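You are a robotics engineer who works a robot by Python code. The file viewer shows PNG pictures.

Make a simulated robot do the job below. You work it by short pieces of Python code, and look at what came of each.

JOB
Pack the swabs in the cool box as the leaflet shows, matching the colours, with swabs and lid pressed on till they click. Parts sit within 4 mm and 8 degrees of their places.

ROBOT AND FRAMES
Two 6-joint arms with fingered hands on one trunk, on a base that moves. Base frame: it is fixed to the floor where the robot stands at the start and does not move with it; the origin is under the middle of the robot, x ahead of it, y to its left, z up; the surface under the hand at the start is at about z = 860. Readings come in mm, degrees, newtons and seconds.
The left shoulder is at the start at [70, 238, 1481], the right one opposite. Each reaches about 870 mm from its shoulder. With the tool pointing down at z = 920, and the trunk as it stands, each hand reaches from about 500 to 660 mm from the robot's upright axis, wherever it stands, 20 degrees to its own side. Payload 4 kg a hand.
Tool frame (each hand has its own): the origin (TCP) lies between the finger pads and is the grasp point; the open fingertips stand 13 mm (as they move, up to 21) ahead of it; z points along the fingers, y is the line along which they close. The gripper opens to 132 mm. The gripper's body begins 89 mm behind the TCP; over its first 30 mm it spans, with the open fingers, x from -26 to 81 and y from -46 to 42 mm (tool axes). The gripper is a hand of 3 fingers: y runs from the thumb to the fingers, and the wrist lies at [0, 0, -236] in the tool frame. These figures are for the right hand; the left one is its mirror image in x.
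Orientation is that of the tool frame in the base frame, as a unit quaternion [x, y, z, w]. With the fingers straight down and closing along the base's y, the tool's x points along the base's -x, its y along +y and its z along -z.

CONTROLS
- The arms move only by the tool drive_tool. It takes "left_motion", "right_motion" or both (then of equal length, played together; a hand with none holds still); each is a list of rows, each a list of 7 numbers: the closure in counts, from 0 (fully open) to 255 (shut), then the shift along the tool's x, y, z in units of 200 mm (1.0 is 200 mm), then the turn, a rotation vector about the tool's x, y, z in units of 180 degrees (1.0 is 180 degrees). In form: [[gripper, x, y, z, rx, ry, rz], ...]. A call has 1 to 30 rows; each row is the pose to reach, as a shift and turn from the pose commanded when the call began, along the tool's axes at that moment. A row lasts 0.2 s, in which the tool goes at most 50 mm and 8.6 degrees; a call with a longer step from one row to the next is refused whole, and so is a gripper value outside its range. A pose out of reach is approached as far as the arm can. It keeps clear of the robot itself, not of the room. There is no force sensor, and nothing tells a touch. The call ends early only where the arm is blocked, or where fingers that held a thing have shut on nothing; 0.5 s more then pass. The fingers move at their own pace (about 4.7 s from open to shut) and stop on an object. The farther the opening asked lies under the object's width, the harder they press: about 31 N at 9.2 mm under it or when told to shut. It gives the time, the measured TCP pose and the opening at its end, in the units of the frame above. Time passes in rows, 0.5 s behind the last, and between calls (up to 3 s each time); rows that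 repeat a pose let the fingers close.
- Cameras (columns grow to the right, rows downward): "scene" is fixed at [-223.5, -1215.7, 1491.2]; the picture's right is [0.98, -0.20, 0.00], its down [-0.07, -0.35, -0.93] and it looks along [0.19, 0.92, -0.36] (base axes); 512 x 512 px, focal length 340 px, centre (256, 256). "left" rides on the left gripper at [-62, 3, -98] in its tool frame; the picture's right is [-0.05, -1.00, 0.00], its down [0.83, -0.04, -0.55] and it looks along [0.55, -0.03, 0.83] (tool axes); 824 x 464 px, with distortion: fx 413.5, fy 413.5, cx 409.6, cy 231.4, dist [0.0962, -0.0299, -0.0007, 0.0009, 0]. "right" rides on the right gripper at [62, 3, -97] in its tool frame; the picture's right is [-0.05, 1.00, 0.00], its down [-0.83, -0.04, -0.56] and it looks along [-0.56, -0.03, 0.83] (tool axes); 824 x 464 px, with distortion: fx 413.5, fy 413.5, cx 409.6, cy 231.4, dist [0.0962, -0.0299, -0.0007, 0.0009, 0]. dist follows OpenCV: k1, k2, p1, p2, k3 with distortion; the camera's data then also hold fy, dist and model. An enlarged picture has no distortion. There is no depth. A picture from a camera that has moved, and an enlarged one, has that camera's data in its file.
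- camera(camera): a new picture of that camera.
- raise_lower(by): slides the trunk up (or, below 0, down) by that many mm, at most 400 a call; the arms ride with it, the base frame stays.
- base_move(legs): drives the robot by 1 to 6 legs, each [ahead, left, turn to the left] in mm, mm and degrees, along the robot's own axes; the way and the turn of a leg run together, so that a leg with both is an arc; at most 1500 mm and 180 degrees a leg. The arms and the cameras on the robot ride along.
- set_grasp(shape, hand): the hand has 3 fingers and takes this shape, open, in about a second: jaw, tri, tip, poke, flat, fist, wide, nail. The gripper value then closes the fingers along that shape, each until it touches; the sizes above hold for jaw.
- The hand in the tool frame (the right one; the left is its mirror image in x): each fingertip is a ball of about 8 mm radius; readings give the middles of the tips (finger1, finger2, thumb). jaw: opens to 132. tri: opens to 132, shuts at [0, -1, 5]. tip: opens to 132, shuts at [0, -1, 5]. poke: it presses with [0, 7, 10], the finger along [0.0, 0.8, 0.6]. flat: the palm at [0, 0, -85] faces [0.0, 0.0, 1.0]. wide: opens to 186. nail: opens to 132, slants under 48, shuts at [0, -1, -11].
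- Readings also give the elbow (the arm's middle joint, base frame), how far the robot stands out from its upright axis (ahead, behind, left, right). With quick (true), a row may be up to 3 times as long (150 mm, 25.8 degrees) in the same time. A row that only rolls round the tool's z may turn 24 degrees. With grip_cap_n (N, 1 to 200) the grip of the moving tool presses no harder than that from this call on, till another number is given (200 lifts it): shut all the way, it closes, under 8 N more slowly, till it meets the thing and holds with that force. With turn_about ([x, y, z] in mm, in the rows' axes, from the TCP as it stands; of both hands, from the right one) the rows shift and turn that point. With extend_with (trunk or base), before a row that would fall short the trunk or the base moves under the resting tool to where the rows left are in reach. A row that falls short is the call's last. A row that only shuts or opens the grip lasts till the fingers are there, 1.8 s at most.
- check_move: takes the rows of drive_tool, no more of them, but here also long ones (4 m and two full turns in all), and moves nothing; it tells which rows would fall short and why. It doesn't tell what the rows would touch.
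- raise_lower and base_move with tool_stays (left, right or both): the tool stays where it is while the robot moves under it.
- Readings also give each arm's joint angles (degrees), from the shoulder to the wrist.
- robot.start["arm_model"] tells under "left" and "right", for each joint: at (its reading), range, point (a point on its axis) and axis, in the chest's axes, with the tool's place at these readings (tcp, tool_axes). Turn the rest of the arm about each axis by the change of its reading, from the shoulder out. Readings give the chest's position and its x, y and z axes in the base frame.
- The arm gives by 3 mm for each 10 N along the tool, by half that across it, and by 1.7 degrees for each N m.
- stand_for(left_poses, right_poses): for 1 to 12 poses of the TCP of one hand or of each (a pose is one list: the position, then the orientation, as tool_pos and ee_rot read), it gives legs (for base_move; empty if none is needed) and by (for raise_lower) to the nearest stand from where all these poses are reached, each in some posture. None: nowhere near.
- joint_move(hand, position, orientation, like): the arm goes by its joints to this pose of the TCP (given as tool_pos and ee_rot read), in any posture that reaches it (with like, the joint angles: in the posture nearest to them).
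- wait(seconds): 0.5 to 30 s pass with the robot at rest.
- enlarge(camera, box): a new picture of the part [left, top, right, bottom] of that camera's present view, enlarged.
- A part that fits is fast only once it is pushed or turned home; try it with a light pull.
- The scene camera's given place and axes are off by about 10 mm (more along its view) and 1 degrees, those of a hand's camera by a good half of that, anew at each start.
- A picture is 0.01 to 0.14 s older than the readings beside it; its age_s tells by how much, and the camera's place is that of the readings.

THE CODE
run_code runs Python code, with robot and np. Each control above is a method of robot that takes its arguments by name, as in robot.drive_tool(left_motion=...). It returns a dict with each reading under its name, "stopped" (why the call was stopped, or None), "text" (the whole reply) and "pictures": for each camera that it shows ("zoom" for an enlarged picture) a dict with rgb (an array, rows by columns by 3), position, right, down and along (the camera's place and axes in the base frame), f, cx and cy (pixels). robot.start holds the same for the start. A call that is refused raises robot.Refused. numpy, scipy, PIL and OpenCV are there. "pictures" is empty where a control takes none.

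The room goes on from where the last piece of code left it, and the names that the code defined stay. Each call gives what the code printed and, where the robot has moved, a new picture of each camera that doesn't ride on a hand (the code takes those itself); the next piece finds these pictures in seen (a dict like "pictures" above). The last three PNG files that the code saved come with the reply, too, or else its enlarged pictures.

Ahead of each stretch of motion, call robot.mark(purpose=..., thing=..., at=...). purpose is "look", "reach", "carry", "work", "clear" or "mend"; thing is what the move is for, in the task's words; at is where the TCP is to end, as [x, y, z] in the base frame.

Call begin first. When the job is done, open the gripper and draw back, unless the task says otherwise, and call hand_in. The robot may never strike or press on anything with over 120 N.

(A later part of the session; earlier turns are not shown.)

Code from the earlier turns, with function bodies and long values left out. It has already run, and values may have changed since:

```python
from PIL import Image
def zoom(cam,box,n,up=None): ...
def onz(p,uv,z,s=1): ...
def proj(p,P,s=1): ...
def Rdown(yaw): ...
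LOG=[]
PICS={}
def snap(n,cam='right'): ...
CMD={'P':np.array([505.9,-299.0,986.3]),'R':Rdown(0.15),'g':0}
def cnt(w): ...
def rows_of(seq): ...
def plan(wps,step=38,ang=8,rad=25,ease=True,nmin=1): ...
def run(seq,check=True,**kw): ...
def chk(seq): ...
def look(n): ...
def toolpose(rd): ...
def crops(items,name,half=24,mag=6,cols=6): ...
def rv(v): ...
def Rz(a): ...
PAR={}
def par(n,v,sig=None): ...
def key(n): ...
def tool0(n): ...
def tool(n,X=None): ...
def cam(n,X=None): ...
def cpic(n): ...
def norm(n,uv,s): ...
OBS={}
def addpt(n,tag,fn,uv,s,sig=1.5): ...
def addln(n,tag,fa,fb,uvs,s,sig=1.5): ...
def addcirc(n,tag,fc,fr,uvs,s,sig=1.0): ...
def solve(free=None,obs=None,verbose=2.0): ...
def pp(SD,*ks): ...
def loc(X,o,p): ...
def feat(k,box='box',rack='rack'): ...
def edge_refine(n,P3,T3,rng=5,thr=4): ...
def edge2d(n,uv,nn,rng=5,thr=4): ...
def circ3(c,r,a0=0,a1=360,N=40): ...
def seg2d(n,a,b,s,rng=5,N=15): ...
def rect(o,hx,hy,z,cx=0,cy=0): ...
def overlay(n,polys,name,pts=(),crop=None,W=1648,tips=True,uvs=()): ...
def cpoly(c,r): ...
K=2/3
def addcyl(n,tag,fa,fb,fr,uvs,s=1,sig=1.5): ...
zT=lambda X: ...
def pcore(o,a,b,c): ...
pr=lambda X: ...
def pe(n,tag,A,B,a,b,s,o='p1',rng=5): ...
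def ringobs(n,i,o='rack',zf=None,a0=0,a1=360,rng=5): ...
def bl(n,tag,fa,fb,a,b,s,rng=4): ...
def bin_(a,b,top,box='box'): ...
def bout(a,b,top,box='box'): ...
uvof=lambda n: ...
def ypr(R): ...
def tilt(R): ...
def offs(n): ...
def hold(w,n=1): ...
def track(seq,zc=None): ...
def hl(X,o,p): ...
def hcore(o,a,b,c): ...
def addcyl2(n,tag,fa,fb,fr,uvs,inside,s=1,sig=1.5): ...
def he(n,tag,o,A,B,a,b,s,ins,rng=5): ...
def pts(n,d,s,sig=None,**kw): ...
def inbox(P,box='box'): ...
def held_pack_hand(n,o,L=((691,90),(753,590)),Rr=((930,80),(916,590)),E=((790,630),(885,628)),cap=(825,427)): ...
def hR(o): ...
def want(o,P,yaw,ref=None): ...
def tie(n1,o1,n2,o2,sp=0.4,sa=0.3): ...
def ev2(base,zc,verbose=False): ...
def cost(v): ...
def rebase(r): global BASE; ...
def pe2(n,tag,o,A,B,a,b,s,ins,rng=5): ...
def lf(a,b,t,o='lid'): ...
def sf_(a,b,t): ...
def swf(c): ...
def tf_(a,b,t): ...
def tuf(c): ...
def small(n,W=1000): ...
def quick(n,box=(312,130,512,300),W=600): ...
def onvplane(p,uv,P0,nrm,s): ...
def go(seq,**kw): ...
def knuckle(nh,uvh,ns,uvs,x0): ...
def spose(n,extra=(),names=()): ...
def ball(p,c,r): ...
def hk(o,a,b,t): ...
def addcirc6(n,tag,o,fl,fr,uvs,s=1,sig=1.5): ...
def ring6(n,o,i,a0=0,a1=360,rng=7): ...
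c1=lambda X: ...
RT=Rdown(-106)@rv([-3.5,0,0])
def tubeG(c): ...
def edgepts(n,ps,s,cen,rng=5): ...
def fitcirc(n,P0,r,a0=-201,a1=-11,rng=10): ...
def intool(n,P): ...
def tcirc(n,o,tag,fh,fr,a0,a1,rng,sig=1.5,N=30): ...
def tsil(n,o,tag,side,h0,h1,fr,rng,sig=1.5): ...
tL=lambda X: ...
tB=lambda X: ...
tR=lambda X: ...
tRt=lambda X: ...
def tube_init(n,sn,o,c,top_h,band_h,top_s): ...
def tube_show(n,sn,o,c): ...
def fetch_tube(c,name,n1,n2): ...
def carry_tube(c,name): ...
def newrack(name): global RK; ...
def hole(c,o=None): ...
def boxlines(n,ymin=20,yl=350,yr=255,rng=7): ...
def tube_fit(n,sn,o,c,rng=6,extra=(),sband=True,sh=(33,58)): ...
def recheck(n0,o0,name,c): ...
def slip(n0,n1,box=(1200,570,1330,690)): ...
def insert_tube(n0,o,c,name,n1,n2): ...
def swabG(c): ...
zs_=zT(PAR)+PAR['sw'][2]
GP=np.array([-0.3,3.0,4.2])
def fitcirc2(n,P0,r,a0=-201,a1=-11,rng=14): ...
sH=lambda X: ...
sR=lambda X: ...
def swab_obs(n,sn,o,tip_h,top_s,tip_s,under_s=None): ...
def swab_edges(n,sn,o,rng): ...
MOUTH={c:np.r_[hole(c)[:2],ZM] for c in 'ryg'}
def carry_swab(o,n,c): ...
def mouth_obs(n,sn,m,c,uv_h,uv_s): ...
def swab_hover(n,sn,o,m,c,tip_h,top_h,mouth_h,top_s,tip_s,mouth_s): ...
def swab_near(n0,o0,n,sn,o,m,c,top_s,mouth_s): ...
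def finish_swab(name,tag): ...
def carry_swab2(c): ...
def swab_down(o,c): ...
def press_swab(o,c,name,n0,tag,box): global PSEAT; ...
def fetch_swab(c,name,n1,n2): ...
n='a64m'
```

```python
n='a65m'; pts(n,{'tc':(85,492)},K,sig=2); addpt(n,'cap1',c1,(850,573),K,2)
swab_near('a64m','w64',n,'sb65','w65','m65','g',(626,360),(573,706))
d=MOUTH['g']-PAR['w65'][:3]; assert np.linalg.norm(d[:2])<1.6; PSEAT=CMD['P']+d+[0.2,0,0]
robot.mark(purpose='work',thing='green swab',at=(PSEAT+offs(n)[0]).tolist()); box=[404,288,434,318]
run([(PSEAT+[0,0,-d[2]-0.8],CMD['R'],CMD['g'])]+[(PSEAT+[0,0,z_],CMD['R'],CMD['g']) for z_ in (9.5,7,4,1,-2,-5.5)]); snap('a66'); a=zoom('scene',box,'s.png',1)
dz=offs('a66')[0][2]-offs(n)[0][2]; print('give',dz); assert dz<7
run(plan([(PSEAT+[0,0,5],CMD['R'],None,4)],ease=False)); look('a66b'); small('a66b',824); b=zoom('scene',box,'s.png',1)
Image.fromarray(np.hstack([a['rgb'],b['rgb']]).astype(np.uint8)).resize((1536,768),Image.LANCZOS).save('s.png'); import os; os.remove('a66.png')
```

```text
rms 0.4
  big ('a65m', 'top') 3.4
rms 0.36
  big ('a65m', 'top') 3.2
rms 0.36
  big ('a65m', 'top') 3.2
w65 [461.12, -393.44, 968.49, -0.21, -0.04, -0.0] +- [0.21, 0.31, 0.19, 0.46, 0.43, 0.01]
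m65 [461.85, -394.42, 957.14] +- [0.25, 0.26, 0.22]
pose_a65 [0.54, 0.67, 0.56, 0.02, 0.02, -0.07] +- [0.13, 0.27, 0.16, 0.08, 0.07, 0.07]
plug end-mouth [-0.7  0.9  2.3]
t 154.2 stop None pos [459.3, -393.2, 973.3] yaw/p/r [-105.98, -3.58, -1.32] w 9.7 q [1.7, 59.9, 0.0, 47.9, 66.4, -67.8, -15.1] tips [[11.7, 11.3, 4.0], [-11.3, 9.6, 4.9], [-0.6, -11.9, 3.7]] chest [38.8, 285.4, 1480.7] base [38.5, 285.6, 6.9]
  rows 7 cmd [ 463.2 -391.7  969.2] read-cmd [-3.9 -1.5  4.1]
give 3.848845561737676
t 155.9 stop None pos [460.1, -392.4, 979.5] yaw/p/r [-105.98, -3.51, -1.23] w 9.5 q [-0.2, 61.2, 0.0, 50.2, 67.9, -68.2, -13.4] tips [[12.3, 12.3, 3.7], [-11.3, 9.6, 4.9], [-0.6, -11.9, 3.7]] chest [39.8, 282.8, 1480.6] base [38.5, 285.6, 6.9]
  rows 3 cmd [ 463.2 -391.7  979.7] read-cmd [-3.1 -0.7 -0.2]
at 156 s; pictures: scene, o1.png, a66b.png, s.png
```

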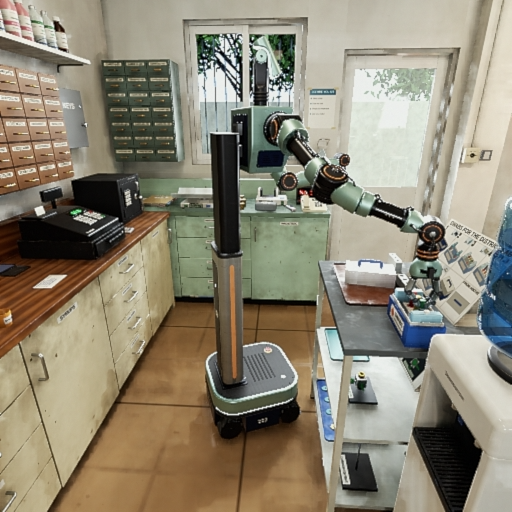

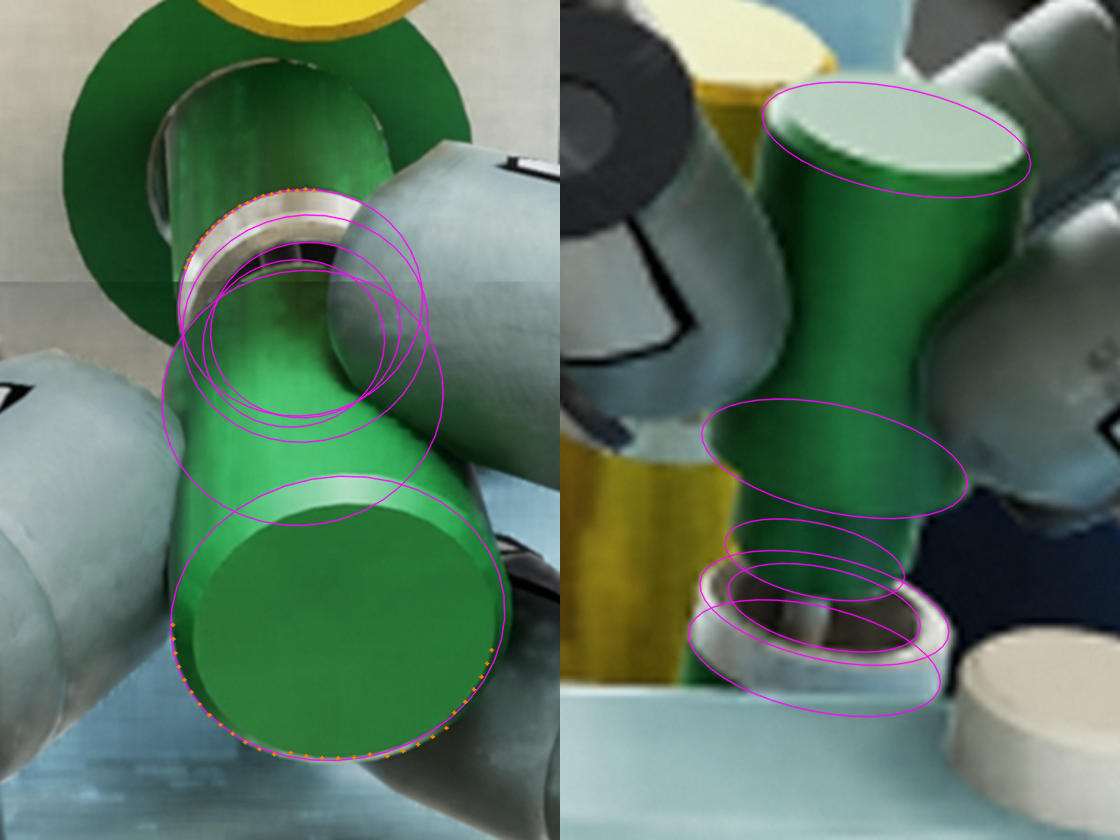

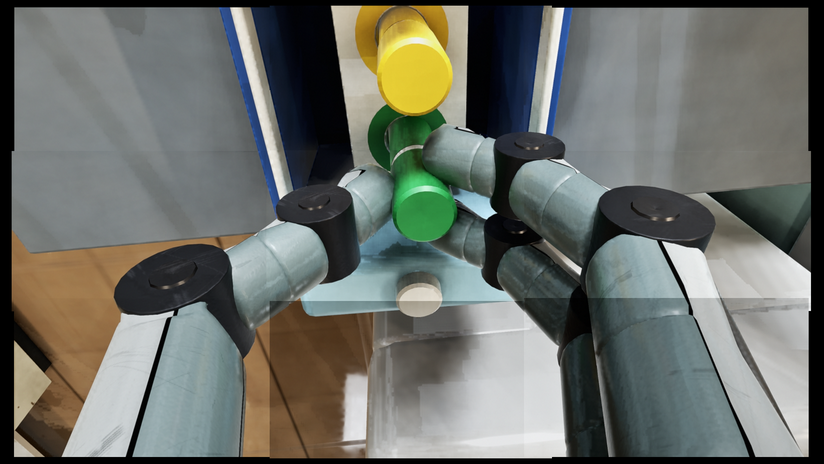

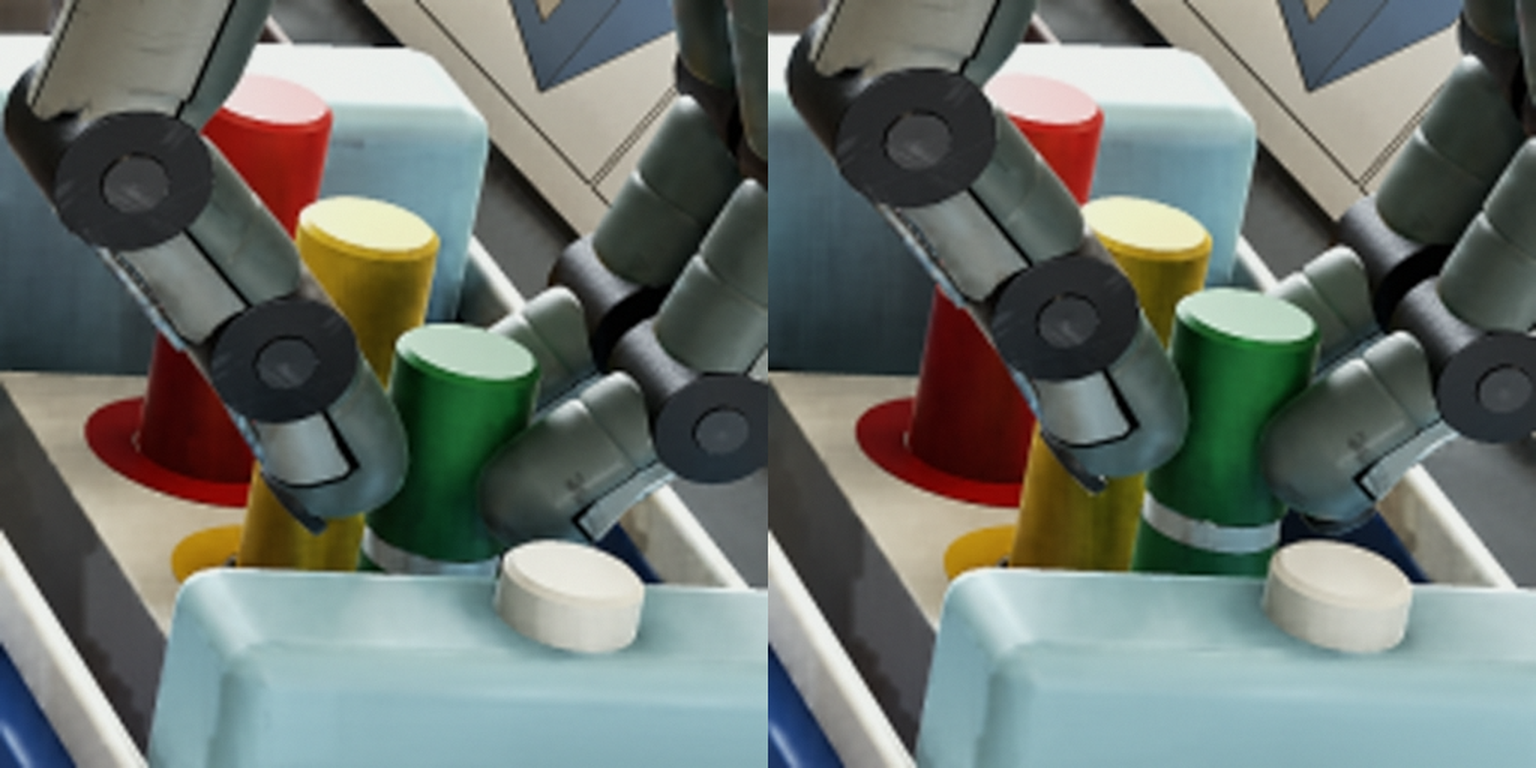

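```python
finish_swab('green swab','67')
yl=PAR['lid'][2]; RL=Rdown(yl+0.1); GL=np.array([0,0.8,4.5]); G=np.r_[PAR['lid'][:2],953.6]-RL@GL; OS=np.array([-2.3,-1.8,0.5])
robot.mark(purpose='reach',thing='lid',at=G.tolist())
seq=plan([(CMD['P']+[0,0,40],Rdown(-105),34,20),(G-OS+[-2,-22,52],RL,38,46),(G-OS+[0,0,30],RL,38,20)],rad=14)
go(seq); look('a68'); PICS['sb68']=dict(zoom('scene',[378,272,463,357],'s.png',2))
```

```text
t 156.7 stop None pos [458.7, -392.3, 975.4] yaw/p/r [-106.14, -3.51, -1.23] w 9.5 q [0.9, 60.3, 0.0, 48.8, 66.9, -67.9, -14.3] tips [[12.2, 11.1, 4.4], [-12.1, 11.3, 3.4], [-0.6, -11.9, 3.7]] chest [40.1, 284.6, 1480.4] base [38.5, 285.6, 7.0]
  rows 2 cmd [ 463.2 -391.7  972.7] read-cmd [-4.5 -0.6  2.7]
t 158.0 stop None pos [459.2, -393.2, 973.5] yaw/p/r [-105.98, -3.51, -1.23] w 29.1 q [0.8, 60.2, 0.0, 48.8, 66.9, -67.8, -14.4] tips [[12.4, 21.5, 5.0], [-11.5, 21.8, 4.8], [-0.4, -21.5, 4.0]] chest [39.7, 282.8, 1481.6] base [38.5, 285.6, 7.0]
  rows 1 cmd [ 463.2 -391.7  972.7] read-cmd [-4.  -1.5  0.8]
t 162.1 stop None pos [513.4, 10.9, 989.4] yaw/p/r [-26.02, 0.0, -0.0] w 39.0 q [4.7, 17.9, 0.0, 99.5, 18.5, -103.7, -54.0] tips [[11.7, 26.8, 4.9], [-11.9, 26.7, 4.9], [0.0, -28.3, 4.5]] chest [40.3, 284.7, 1481.9] base [38.5, 285.6, 7.0]
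  rows 15 cmd [516.   13.  987.6] read-cmd [-2.6 -2.1  1.8]
at 162 s; pictures: scene, a67.png, a68.png, s.png
```

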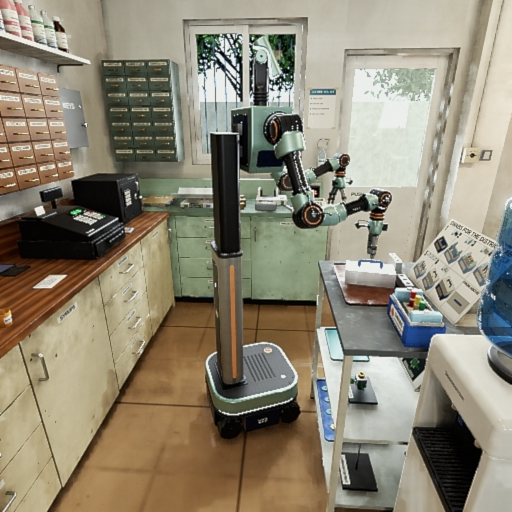

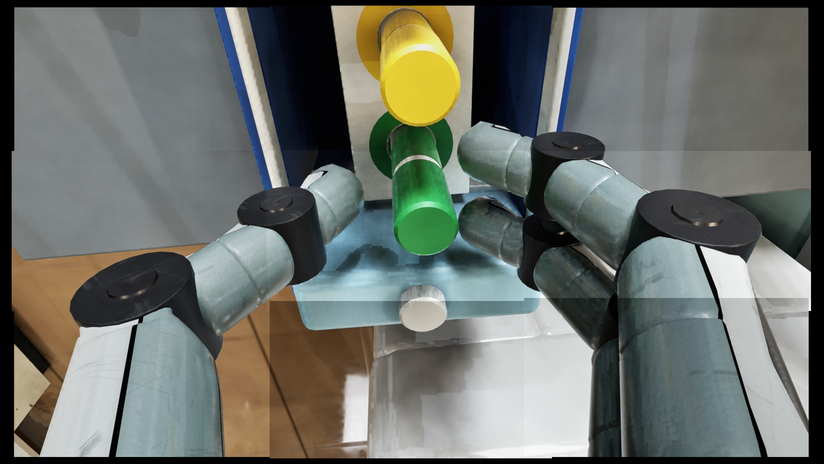

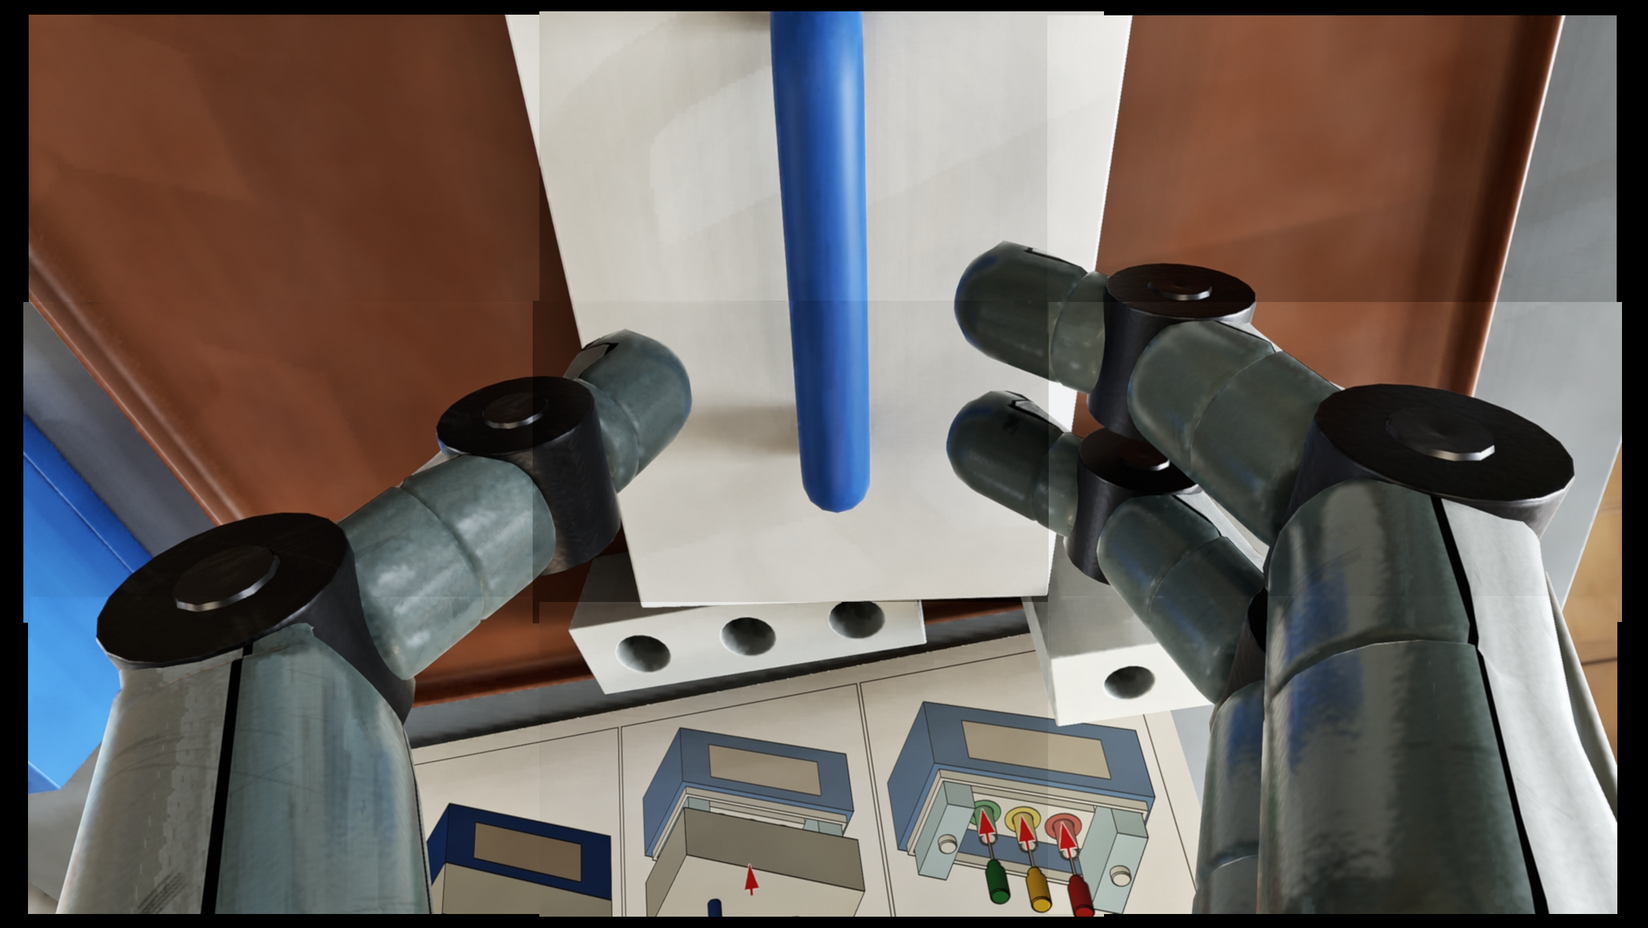

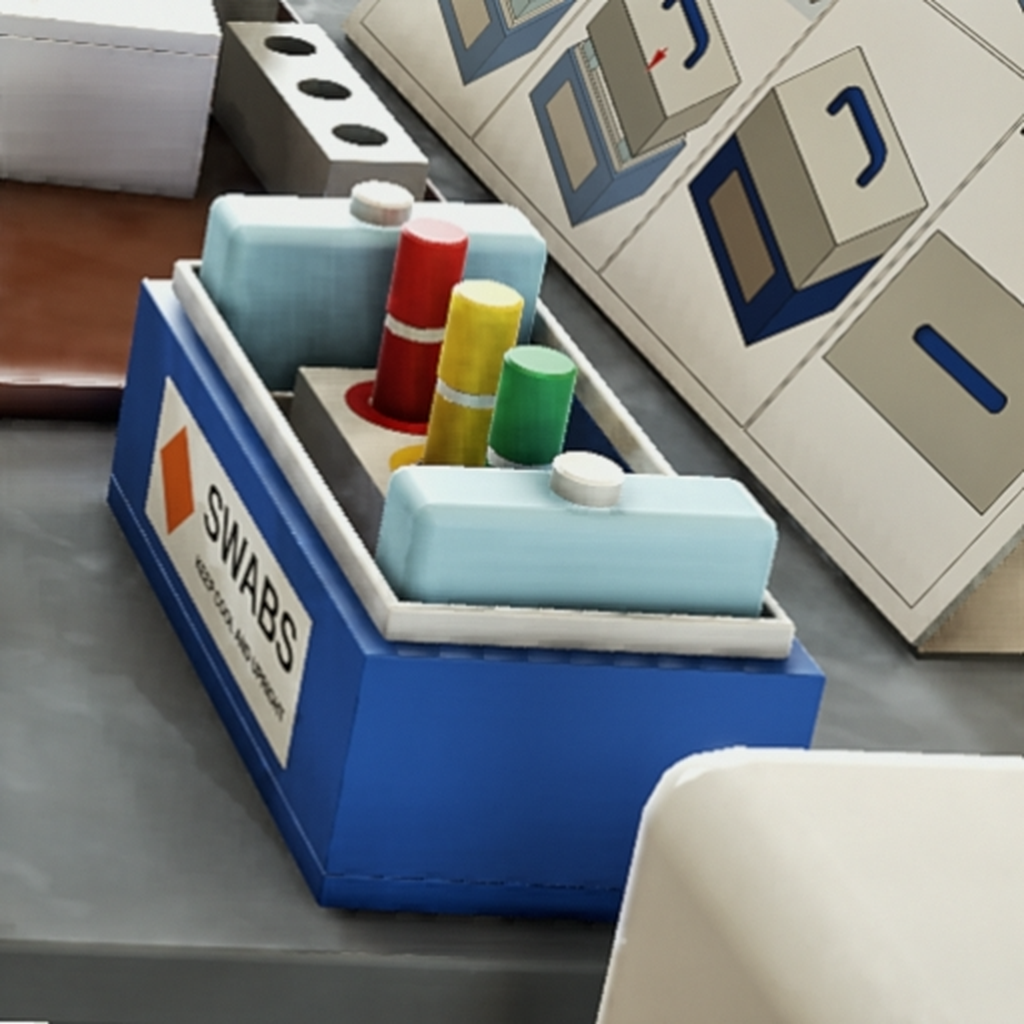

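```python
c=cpic('sb68')
for nm,q,zz in (('red',(434,231),983.1),('yellow',(488,294),983.1),('green',(539,360),983.1),('pack L',(382,193),974.9),('pack R',(588,467),974.9)): print(nm,inbox(onz(c,q,zz,2)))
print('box corners',[np.round(proj(c,feat(k)(PAR),2)[0]).tolist() for k in ('sh-+','sh--','sh+-','bo--')])
n='a68m'; addpt(n,'l1',lf(1,-1,1),(640,607),K); addpt(n,'l2',lf(1,1,1),(1047,596),K)
bl(n,'e1',lf(1,-1,1),lf(-1,-1,1),(506,20),(579,340),K); bl(n,'e2',lf(1,1,1),lf(-1,1,1),(1131,20),(1097,260),K)
par('bar',[90.3,6.8],[3,1]); ba=lambda s_:(lambda X:loc(X,'lid',[s_*30,0,zT(X)+X['bar'][0]])); br=lambda X:X['bar'][1]
def bare(n,tag,a,b,s,ins,sig=1.5): addcyl2(n,tag,ba(-1),ba(1),br,seg2d(n,a,b,s,6),np.array(ins)/s,1,sig)
bare(n,'b1',(775,100),(797,420),K,(830,250)); bare(n,'b2',(864,100),(869,420),K,(830,250))
bare('a48m','b1',(250,414),(450,428),K,(350,445)); bare('a48m','b2',(220,464),(440,481),K,(350,445))
bare('sp9','b1',(370,411),(420,415),2,(420,434),.8); bare('sp9','b2',(340,446),(510,461),2,(420,434),.8)
SD=solve(free=['pose_a68','bar'],obs=[k for k in OBS if k[0] in ('a68m','a48m','sp9')],verbose=3); pp(SD,'bar','pose_a68')
o,oa=offs('a68'); print(o,oa); RL=Rdown(yl-oa[2]+0.0); G=np.r_[PAR['lid'][:2],zT(PAR)+PAR['bar'][0]]-RL@GL
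go(plan([(G-o+[0,0,14],RL,30,12),(G-o,RL,26,8)],rad=4)); look('a69'); print(G)
```

```text
red [ -0.7  37.2 983.1]
yellow [  0.9   0.8 983.1]
green [  1.2 -35.2 983.1]
pack L [ -0.4  77.  974.9]
pack R [  0.1 -75.1 974.9]
box corners [[142.0, 278.0], [366.0, 654.0], [826.0, 675.0], [319.0, 906.0]]
rms 0.42
  big ('sp9', 'b1') 3.2
bar [89.28, 6.81] +- [0.19, 0.07]
pose_a68 [0.33, -0.34, -0.97, -0.01, -0.02, 0.05] +- [0.34, 0.18, 0.25, 0.07, 0.07, 0.07]
[-2.  -2.9  0.6] [ 0.1  0.  -0.1]
t 163.6 stop None pos [513.7, 11.9, 956.4] yaw/p/r [-26.02, 0.0, -0.0] w 26.0 q [4.0, 16.4, 0.0, 94.6, 16.7, -98.3, -55.7] tips [[12.1, 21.2, 5.4], [-12.5, 21.1, 4.3], [-0.4, -21.6, 3.7]] chest [40.3, 284.8, 1481.9] base [38.5, 285.6, 7.0]
  rows 5 cmd [515.7  14.  956.3] read-cmd [-2.  -2.1  0.1]
[513.7  11.2 957. ]
at 164 s; pictures: scene, a69.png
```

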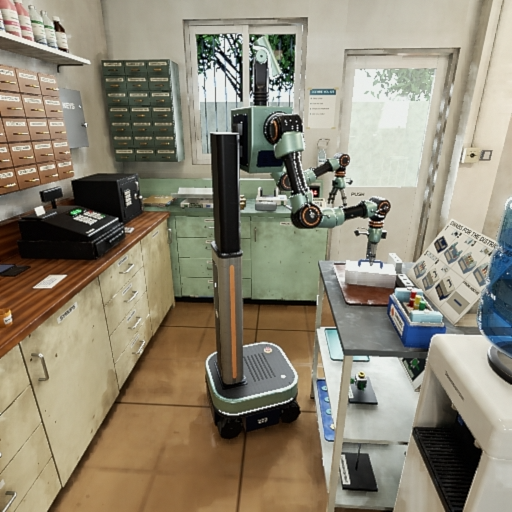

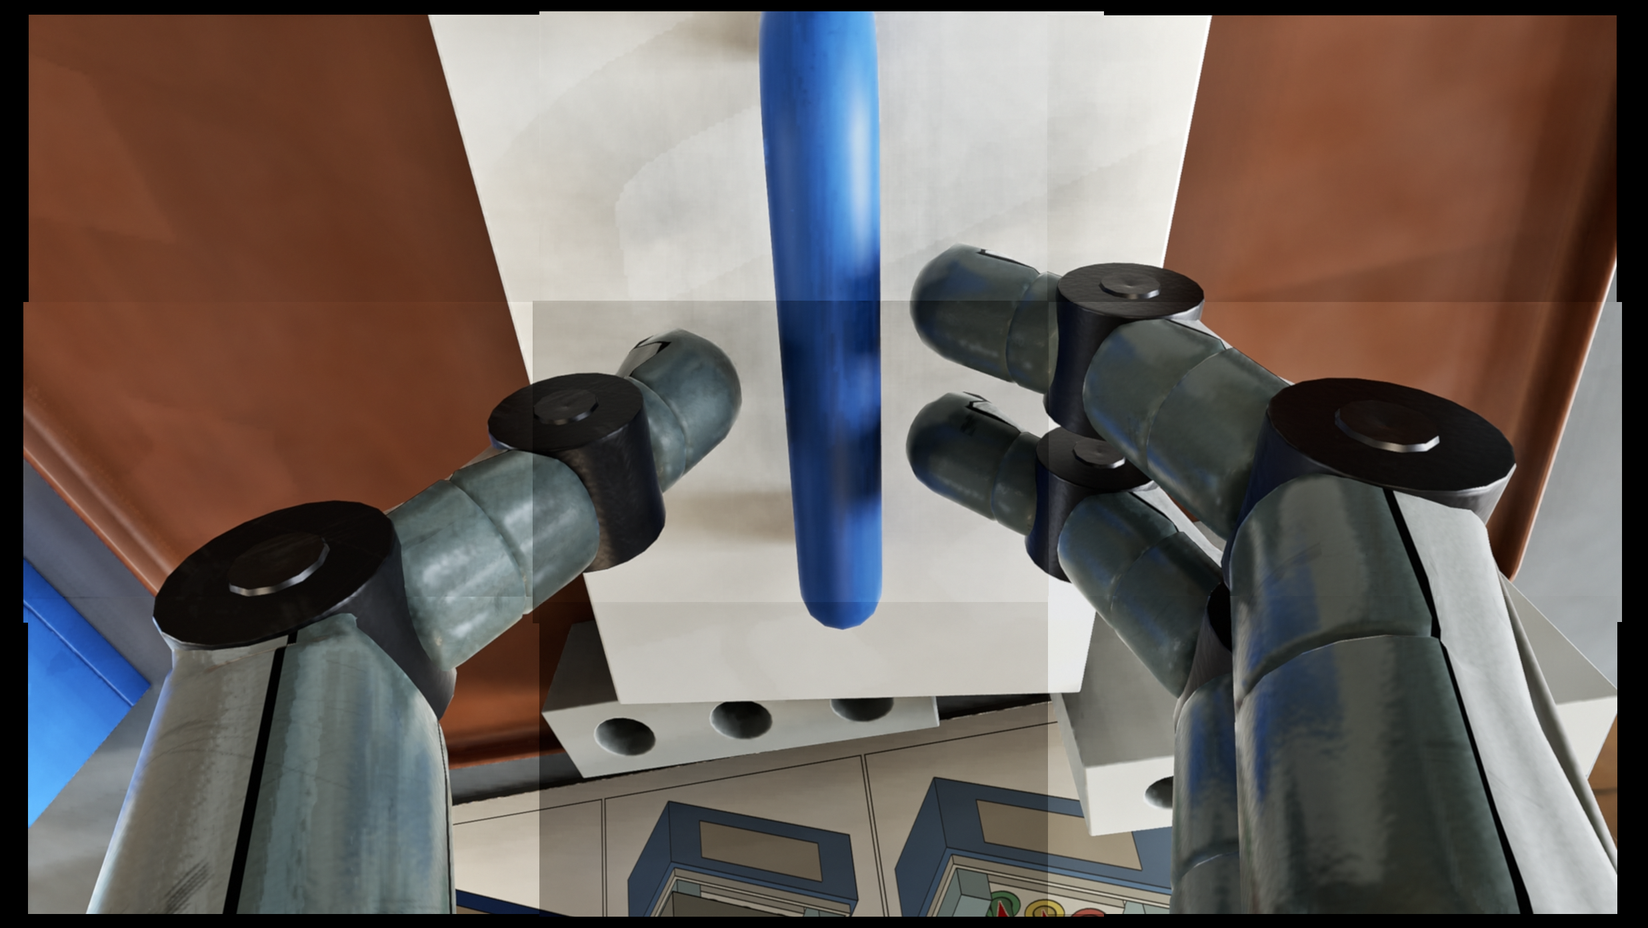

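```python
n='a69m'; addpt(n,'l1',lf(1,-1,1),(618,703.5),K); addpt(n,'l2',lf(1,1,1),(1080,692),K)
bl(n,'e1',lf(1,-1,1),lf(-1,-1,1),(429,20),(527,370),K); bl(n,'e2',lf(1,1,1),lf(-1,1,1),(1211,20),(1165,255),K)
bare(n,'b1',(765,140),(797,540),K,(830,250)); bare(n,'b2',(879,140),(881,540),K,(830,250)); spose(n)
d=intool(n,np.r_[PAR['lid'][:2],zT(PAR)+PAR['bar'][0]]); print('bar in tool',d); sh=(d-GL)*[0,0.8,0.8]; assert np.linalg.norm(sh)<3
P1=CMD['P']+CMD['R']@sh
run([(P1,CMD['R'],cnt(20)),(P1,CMD['R'],cnt(0))],grip_cap_n=22); look('a70'); small('a70',824)
assert 7<LOG[-1]['right_width']<16
robot.mark(purpose='carry',thing='lid',at=[471.,-362.,1027.])
go(plan([(CMD['P']+[0,0,10],CMD['R'],None,8),(CMD['P']+[0,-1,45],CMD['R'],None,18)],rad=2)); look('a71'); small('a71',824); PICS['sl71']=dict(zoom('scene',[330,220,415,305],'s.png',1.5))
```

```text
rms 0.37
bar in tool [1.  2.2 3.2]
t 165.1 stop None pos [513.7, 13.4, 956.7] yaw/p/r [-26.02, 0.09, 0.14] w 10.6 q [4.0, 16.2, 0.0, 94.9, 16.5, -98.5, -55.7] tips [[12.6, 11.4, 5.7], [-11.5, 12.4, 5.3], [0.0, -12.4, 2.6]] chest [40.5, 284.6, 1481.9] base [38.5, 285.6, 7.0]
  rows 2 cmd [516.1  15.  957.4] read-cmd [-2.4 -1.6 -0.7]
t 166.5 stop None pos [513.8, 12.7, 1002.5] yaw/p/r [-26.02, 0.0, -0.0] w 10.5 q [4.9, 18.4, 0.0, 101.7, 19.2, -105.8, -53.2] tips [[12.6, 11.4, 5.7], [-11.5, 12.4, 5.3], [0.0, -12.4, 2.6]] chest [40.5, 284.7, 1481.9] base [38.5, 285.6, 7.0]
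  rows 5 cmd [ 516.1   14.  1002.4] read-cmd [-2.3 -1.3  0.1]
at 167 s; pictures: scene, a70.png, a71.png, s.png
```

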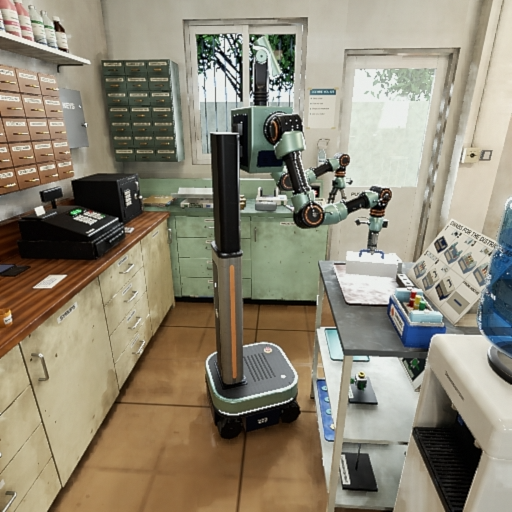

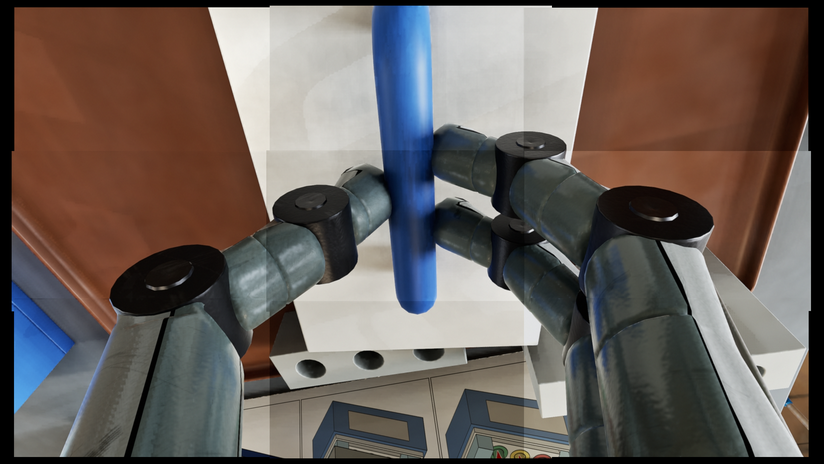

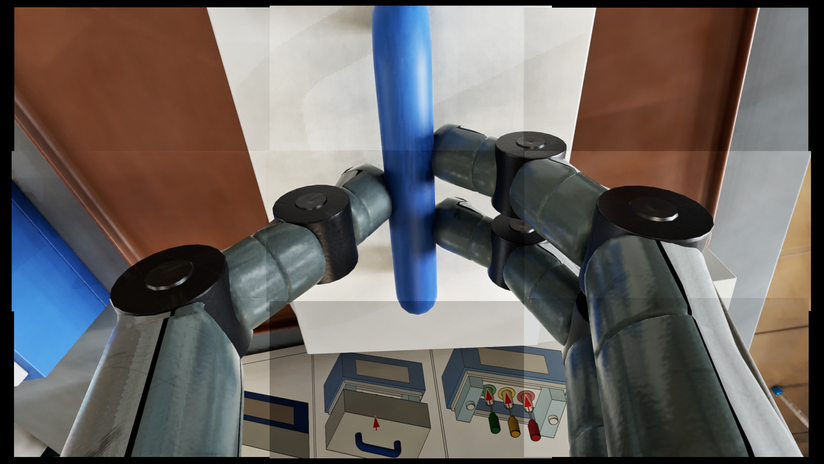

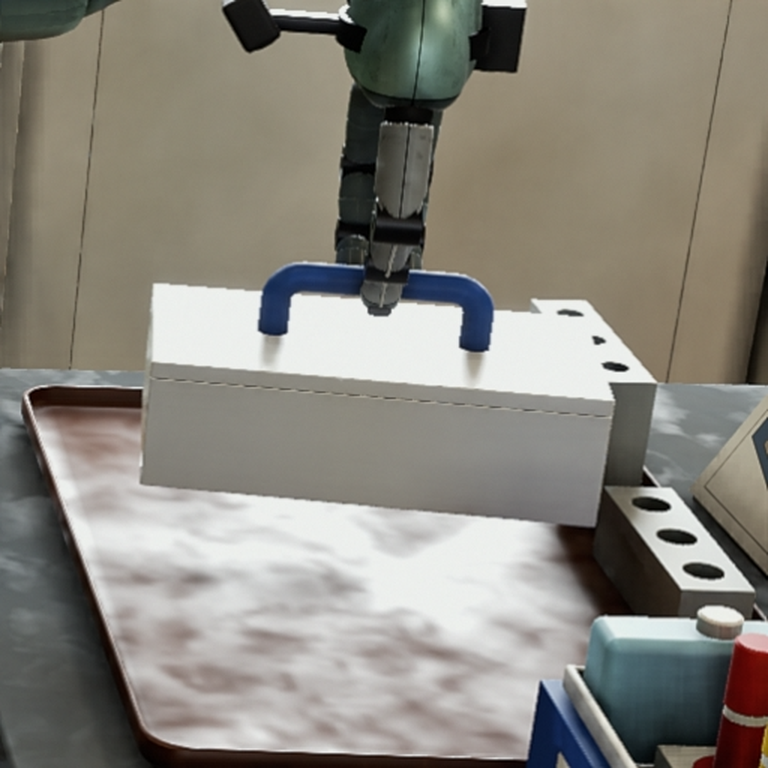

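```python
look('a72')
YL=PAR['box'][2]-90
print(PAR['lid'],PAR['ld'],PAR['bar'],PAR['ss'],PAR['sd'],PAR['ts'],PAR['td'])
B=lambda x,y,z: loc(PAR,'box',[x,y,z])
print(B(70,60,1086),B(38,0,1086),B(0,0,1071))
wps=[([516.1,14,1043],-25.9,None,20),([545,-60,1065],-45,None),(B(70,130,1086),-85,None),(B(60,40,1086),YL,None),(B(38,0,1086),YL,None,25)]
seq=plan(wps,rad=20)
chk(seq); track(seq)
```

```text
[514.   11.9 -25.9] [99.5 54.5 61.3] [89.3  6.8] [663.   62.1 -15.5] [14.  55.4 75.3] [624.8 -77.3 -15.1] [15.9 55.2 35.3]
[ 554.8 -323.3 1086. ] [ 507.4 -372.1 1086. ] [ 470.9 -361.5 1071. ]
CHECK every row is in reach
right fingertips at the last pose, as now bent (base frame): [[519.0, -366.0, 1081.0], [513.0, -389.0, 1081.0], [492.0, -370.0, 1083.0]]
[ 516.1   14.  1014.3] [   5.7   18.6  102.9   19.6 -108.1  -52.8] 0.0
[ 516.8   12.3 1033.9] [   6.7   19.9  105.2   21.3 -111.   -51.6] 0.0
[ 524.3   -7.  1049.2] [   8.2   24.3  104.7   26.  -111.7  -45.2] 0.0
[ 536.3  -37.7 1058.4] [   9.9   30.   101.6   31.6 -110.1  -37.6] 0.0
[ 546.3  -70.3 1065.9] [  11.2   35.3   98.1   36.5 -107.9  -31. ] 0.0
[ 552.  -107.2 1070.1] [  11.6   40.7   94.1   41.4 -104.9  -25.6] 0.0
[ 557.5 -144.2 1074. ] [  12.4   45.2   89.4   45.1 -102.1  -21.3] 0.0
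[ 563.1 -181.2 1078. ] [ 13.9  48.6  83.7  47.6 -99.8 -18.1] 0.0
[ 568.6 -218.3 1082. ] [ 16.5  50.8  76.9  48.6 -98.2 -15.9] 0.0
[ 571.6 -255.5 1085.5] [ 19.7  52.3  69.5  48.6 -96.7 -14.3] 0.0
[ 561.3 -287.3 1086. ] [ 19.1  55.3  65.5  51.2 -94.4 -10.2] 0.0
[ 548.3 -318.7 1086. ] [ 18.4  58.2  61.3  53.7 -92.2  -6.3] 0.0
[ 533.2 -345.3 1086. ] [ 16.8  60.9  58.1  56.7 -90.1  -4.4] 0.0
[ 516.2 -363.3 1086. ] [ 12.8  64.1  57.5  61.3 -87.7  -5.9] 0.0
[ 507.4 -372.1 1086. ] [ 10.7  65.7  57.1  63.8 -86.5  -6.7] 0.0
at 167 s; pictures: scene, a72.png
```

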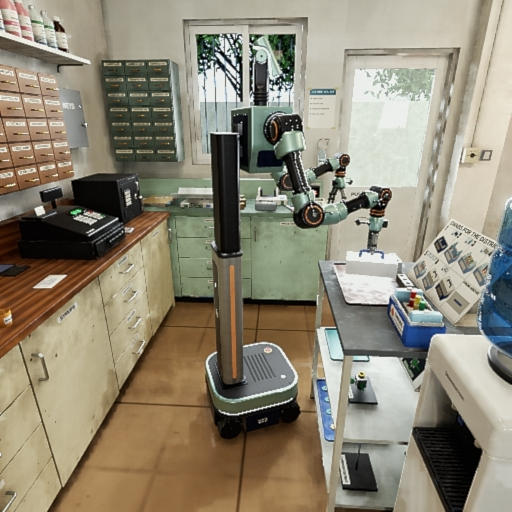

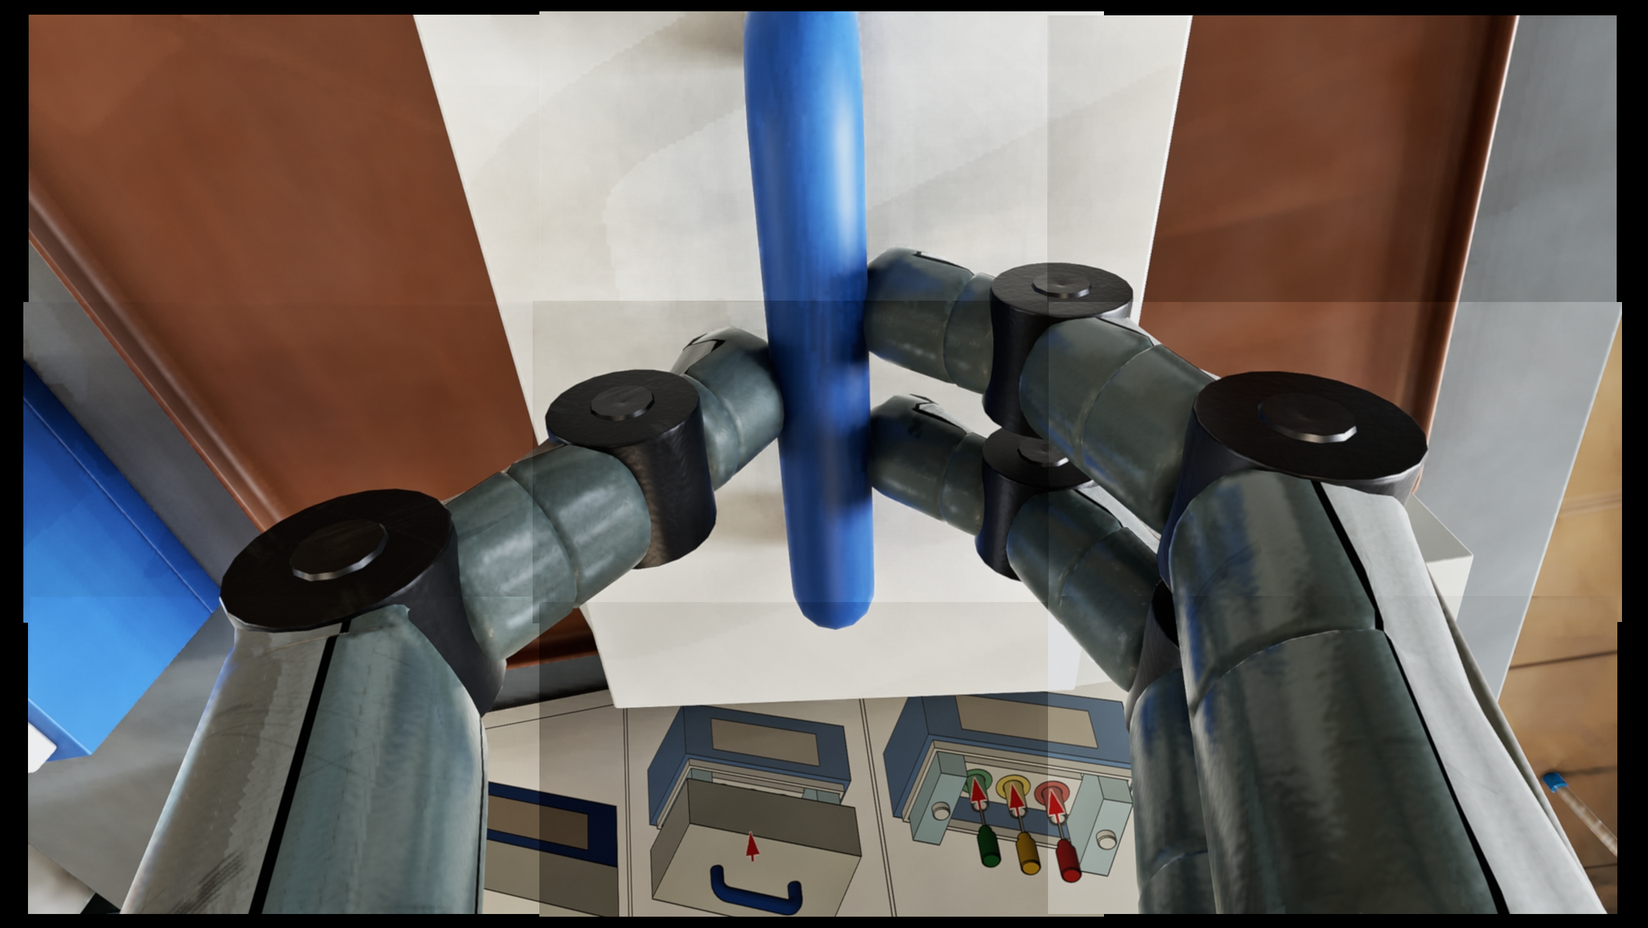

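```python
L=np.array([PAR['f_'+k] for k in ['lc','fc','r1','r2','r3','r4','pc']]); print(L)
c=L.mean(0); nrm=np.linalg.svd(L-c)[2][2]; nrm*=np.sign(nrm[2]); print(nrm*100,(L-c)@nrm)
wps=[([516.1,14,1043],-25.9,None,20),([535,-55,1062],-45,None),(B(45,170,1086),-82,None),(B(38,60,1086),YL,None),(B(28,0,1085),YL,None,25)]
seq=plan(wps,rad=20)
for P,R,g in seq:
    cs=np.array([P+R@np.array([sx*100,sy*55,93.5]) for sx in(-1,1) for sy in(-1,1)])
    print(P,round(((cs-c)@nrm).min()),inbox(P),round(cs[:,2].min()))
chk(seq); track(seq)
```

```text
[[ 619.3 -371.5  863.7]
 [ 624.6 -363.8  869.9]
 [ 640.9 -362.6  897.8]
 [ 661.7 -274.5  897.4]
 [ 686.  -280.2  940.4]
 [ 665.2 -368.2  940.7]
 [ 660.8 -244.9  885.8]]
[-84.4  19.5  50. ] [-0.2 -0.1  0.3 -0.3 -0.3  0.2  0.4]
[ 516.1   14.  1013.8] 95 [ -60.6  373.4 1013.8] 920
[ 516.5   12.6 1032.7] 104 [ -59.9  372.2 1032.7] 939
[ 520.7   -2.7 1047.6] 103 [ -51.6  358.5 1047.6] 954
[ 528.2  -30.1 1055.2] 93 [ -36.8  334.3 1055.2] 962
[ 535.2  -58.2 1062.1] 86 [ -22.3  309.3 1062.1] 969
[ 540.9  -90.  1067.4] 79 [  -8.   280.3 1067.4] 974
[ 546.3 -122.  1072.3] 74 [   6.1  251.1 1072.3] 979
[ 551.7 -154.  1077.3] 71 [  20.1  221.8 1077.3] 984
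[ 557.1 -185.9 1082.2] 69 [  34.1  192.6 1082.2] 989
[ 557.7 -218.  1085.7] 72 [  43.6  161.9 1085.7] 992
[ 546.9 -250.8 1086. ] 85 [  42.3  127.4 1086. ] 992
[ 535.1 -283.6 1086. ] 99 [  40.1   92.7 1086. ] 992
[ 523.  -315.5 1085.9] 104 [  37.3   58.6 1085.9] 992
[ 513.2 -337.1 1085.6] 108 [  33.9   35.1 1085.6] 992
[ 502.9 -358.6 1085.2] 112 [  30.    11.7 1085.2] 992
[ 497.8 -369.3 1085. ] 114 [  28.   -0. 1085.] 992
CHECK every row is in reach
right fingertips at the last pose, as now bent (base frame): [[510.0, -363.0, 1080.0], [503.0, -386.0, 1080.0], [482.0, -368.0, 1082.0]]
[ 516.1   14.  1013.8] [   5.7   18.6  102.9   19.5 -108.   -52.9] 0.0
[ 516.5   12.6 1032.7] [   6.6   19.8  105.1   21.1 -110.9  -51.7] 0.0
[ 520.7   -2.7 1047.6] [   7.6   23.6  105.4   25.3 -111.8  -45.9] 0.0
[ 528.2  -30.1 1055.2] [   8.4   29.1  103.5   30.9 -110.3  -37.9] 0.0
[ 535.2  -58.2 1062.1] [   9.1   34.3  101.1   35.9 -108.3  -30.7] 0.0
[ 540.9  -90.  1067.4] [   9.5   39.6   97.9   40.8 -105.7  -24.4] 0.0
[ 546.3 -122.  1072.3] [  10.    44.2   94.2   44.8 -103.1  -19. ] 0.0
[ 551.7 -154.  1077.3] [  10.9   47.9   89.9   47.9 -101.   -14.6] 0.0
[ 557.1 -185.9 1082.2] [ 12.4  50.6  84.9  49.9 -99.3 -10.9] 0.0
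[ 557.7 -218.  1085.7] [ 13.2  53.4  80.1  52.  -97.4  -7.3] 0.0
[ 546.9 -250.8 1086. ] [ 10.9  57.8  77.1  56.4 -94.   -2.6] 0.0
[ 535.1 -283.6 1086. ] [  8.7  61.7  73.4  60.5 -90.7   1.3] 0.0
[ 523.  -315.5 1085.9] [  7.   64.7  69.   63.9 -88.    4.2] 0.0
[ 513.2 -337.1 1085.6] [  5.7  66.6  65.9  66.3 -86.1   1. ] 0.0
[ 502.9 -358.6 1085.2] [  4.8  68.1  62.5  68.2 -84.6  -2.4] 0.0
[ 497.8 -369.3 1085. ] [  4.7  68.6  60.5  68.9 -84.   -4.4] 0.0
at 167 s; pictures: scene
```

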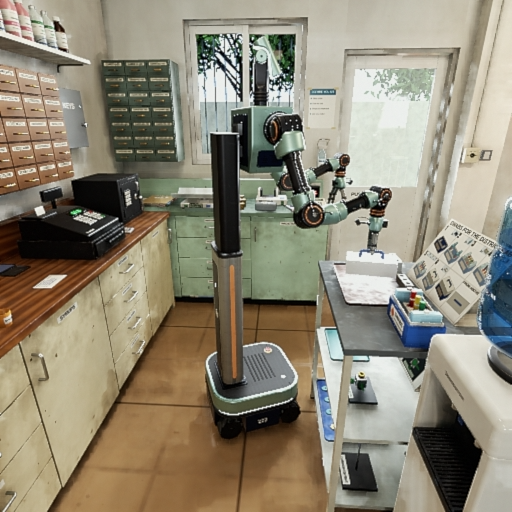

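```python
wps=[([516.1,14,1043],-25.9,None,20),([535,-55,1063],-45,None,32),(B(45,170,1089),-82,None,34),(B(38,60,1089),YL,None,32),(B(28,2,1086),YL,None,25),(B(3,2,1071),YL,None,12)]
seq=plan(wps,rad=16)
for P,R,g in seq[-8:]: print(inbox(P))
track(seq[-8:])
robot.mark(purpose='carry',thing='lid',at=[float(v) for v in B(0,0,1027)])
r=go(seq)
look('a73')
PICS['s73']=dict(zoom('scene',[378,255,463,340],'s.png',2))
```

```text
[  41.9  121.7 1089. ]
[  39.9   90.  1089. ]
[  37.4   58.8 1088.8]
[  33.6   34.3 1087.7]
[  28.5   10.2 1085.9]
[  18.3    2.2 1080.2]
[   8.1    2.  1074.1]
[   3.    2. 1071.]
[ 544.9 -256.2 1089. ] [ 10.5  58.9  76.8  57.5 -93.6  -1.7] 0.0
[ 534.2 -286.1 1089. ] [  8.5  62.3  73.4  61.1 -90.7   1.8] 0.0
[ 523.2 -315.4 1088.8] [  6.9  65.1  69.3  64.2 -88.1   4.4] 0.0
[ 512.7 -337.9 1087.7] [  5.4  67.   66.1  66.7 -86.1   1.1] 0.0
[ 501.1 -359.6 1085.9] [  4.   68.7  62.7  69.1 -84.2  -2.4] 0.0
[ 489.1 -364.5 1080.2] [ -1.3  71.3  63.6  73.6 -80.8  -2.1] 0.0
[ 479.3 -361.9 1074.1] [ -7.6  74.2  66.1  78.5 -76.8  -0.6] 0.0
[ 474.3 -360.4 1071. ] [-11.   75.8  67.2  81.1 -74.5   0.2] 0.0
t 171.3 stop None pos [471.0, -361.9, 1070.0] yaw/p/r [-106.26, 0.16, 0.02] w 10.6 q [-12.6, 76.8, 0.0, 67.9, 82.4, -73.3, 0.8] tips [[12.6, 11.4, 5.7], [-11.5, 12.4, 5.3], [0.0, -12.4, 2.6]] chest [40.3, 282.2, 1480.9] base [38.5, 285.6, 7.0]
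  rows 18 cmd [ 474.3 -360.4 1071. ] read-cmd [-3.3 -1.5 -1. ]
at 171 s; pictures: scene, a73.png, s.png
```

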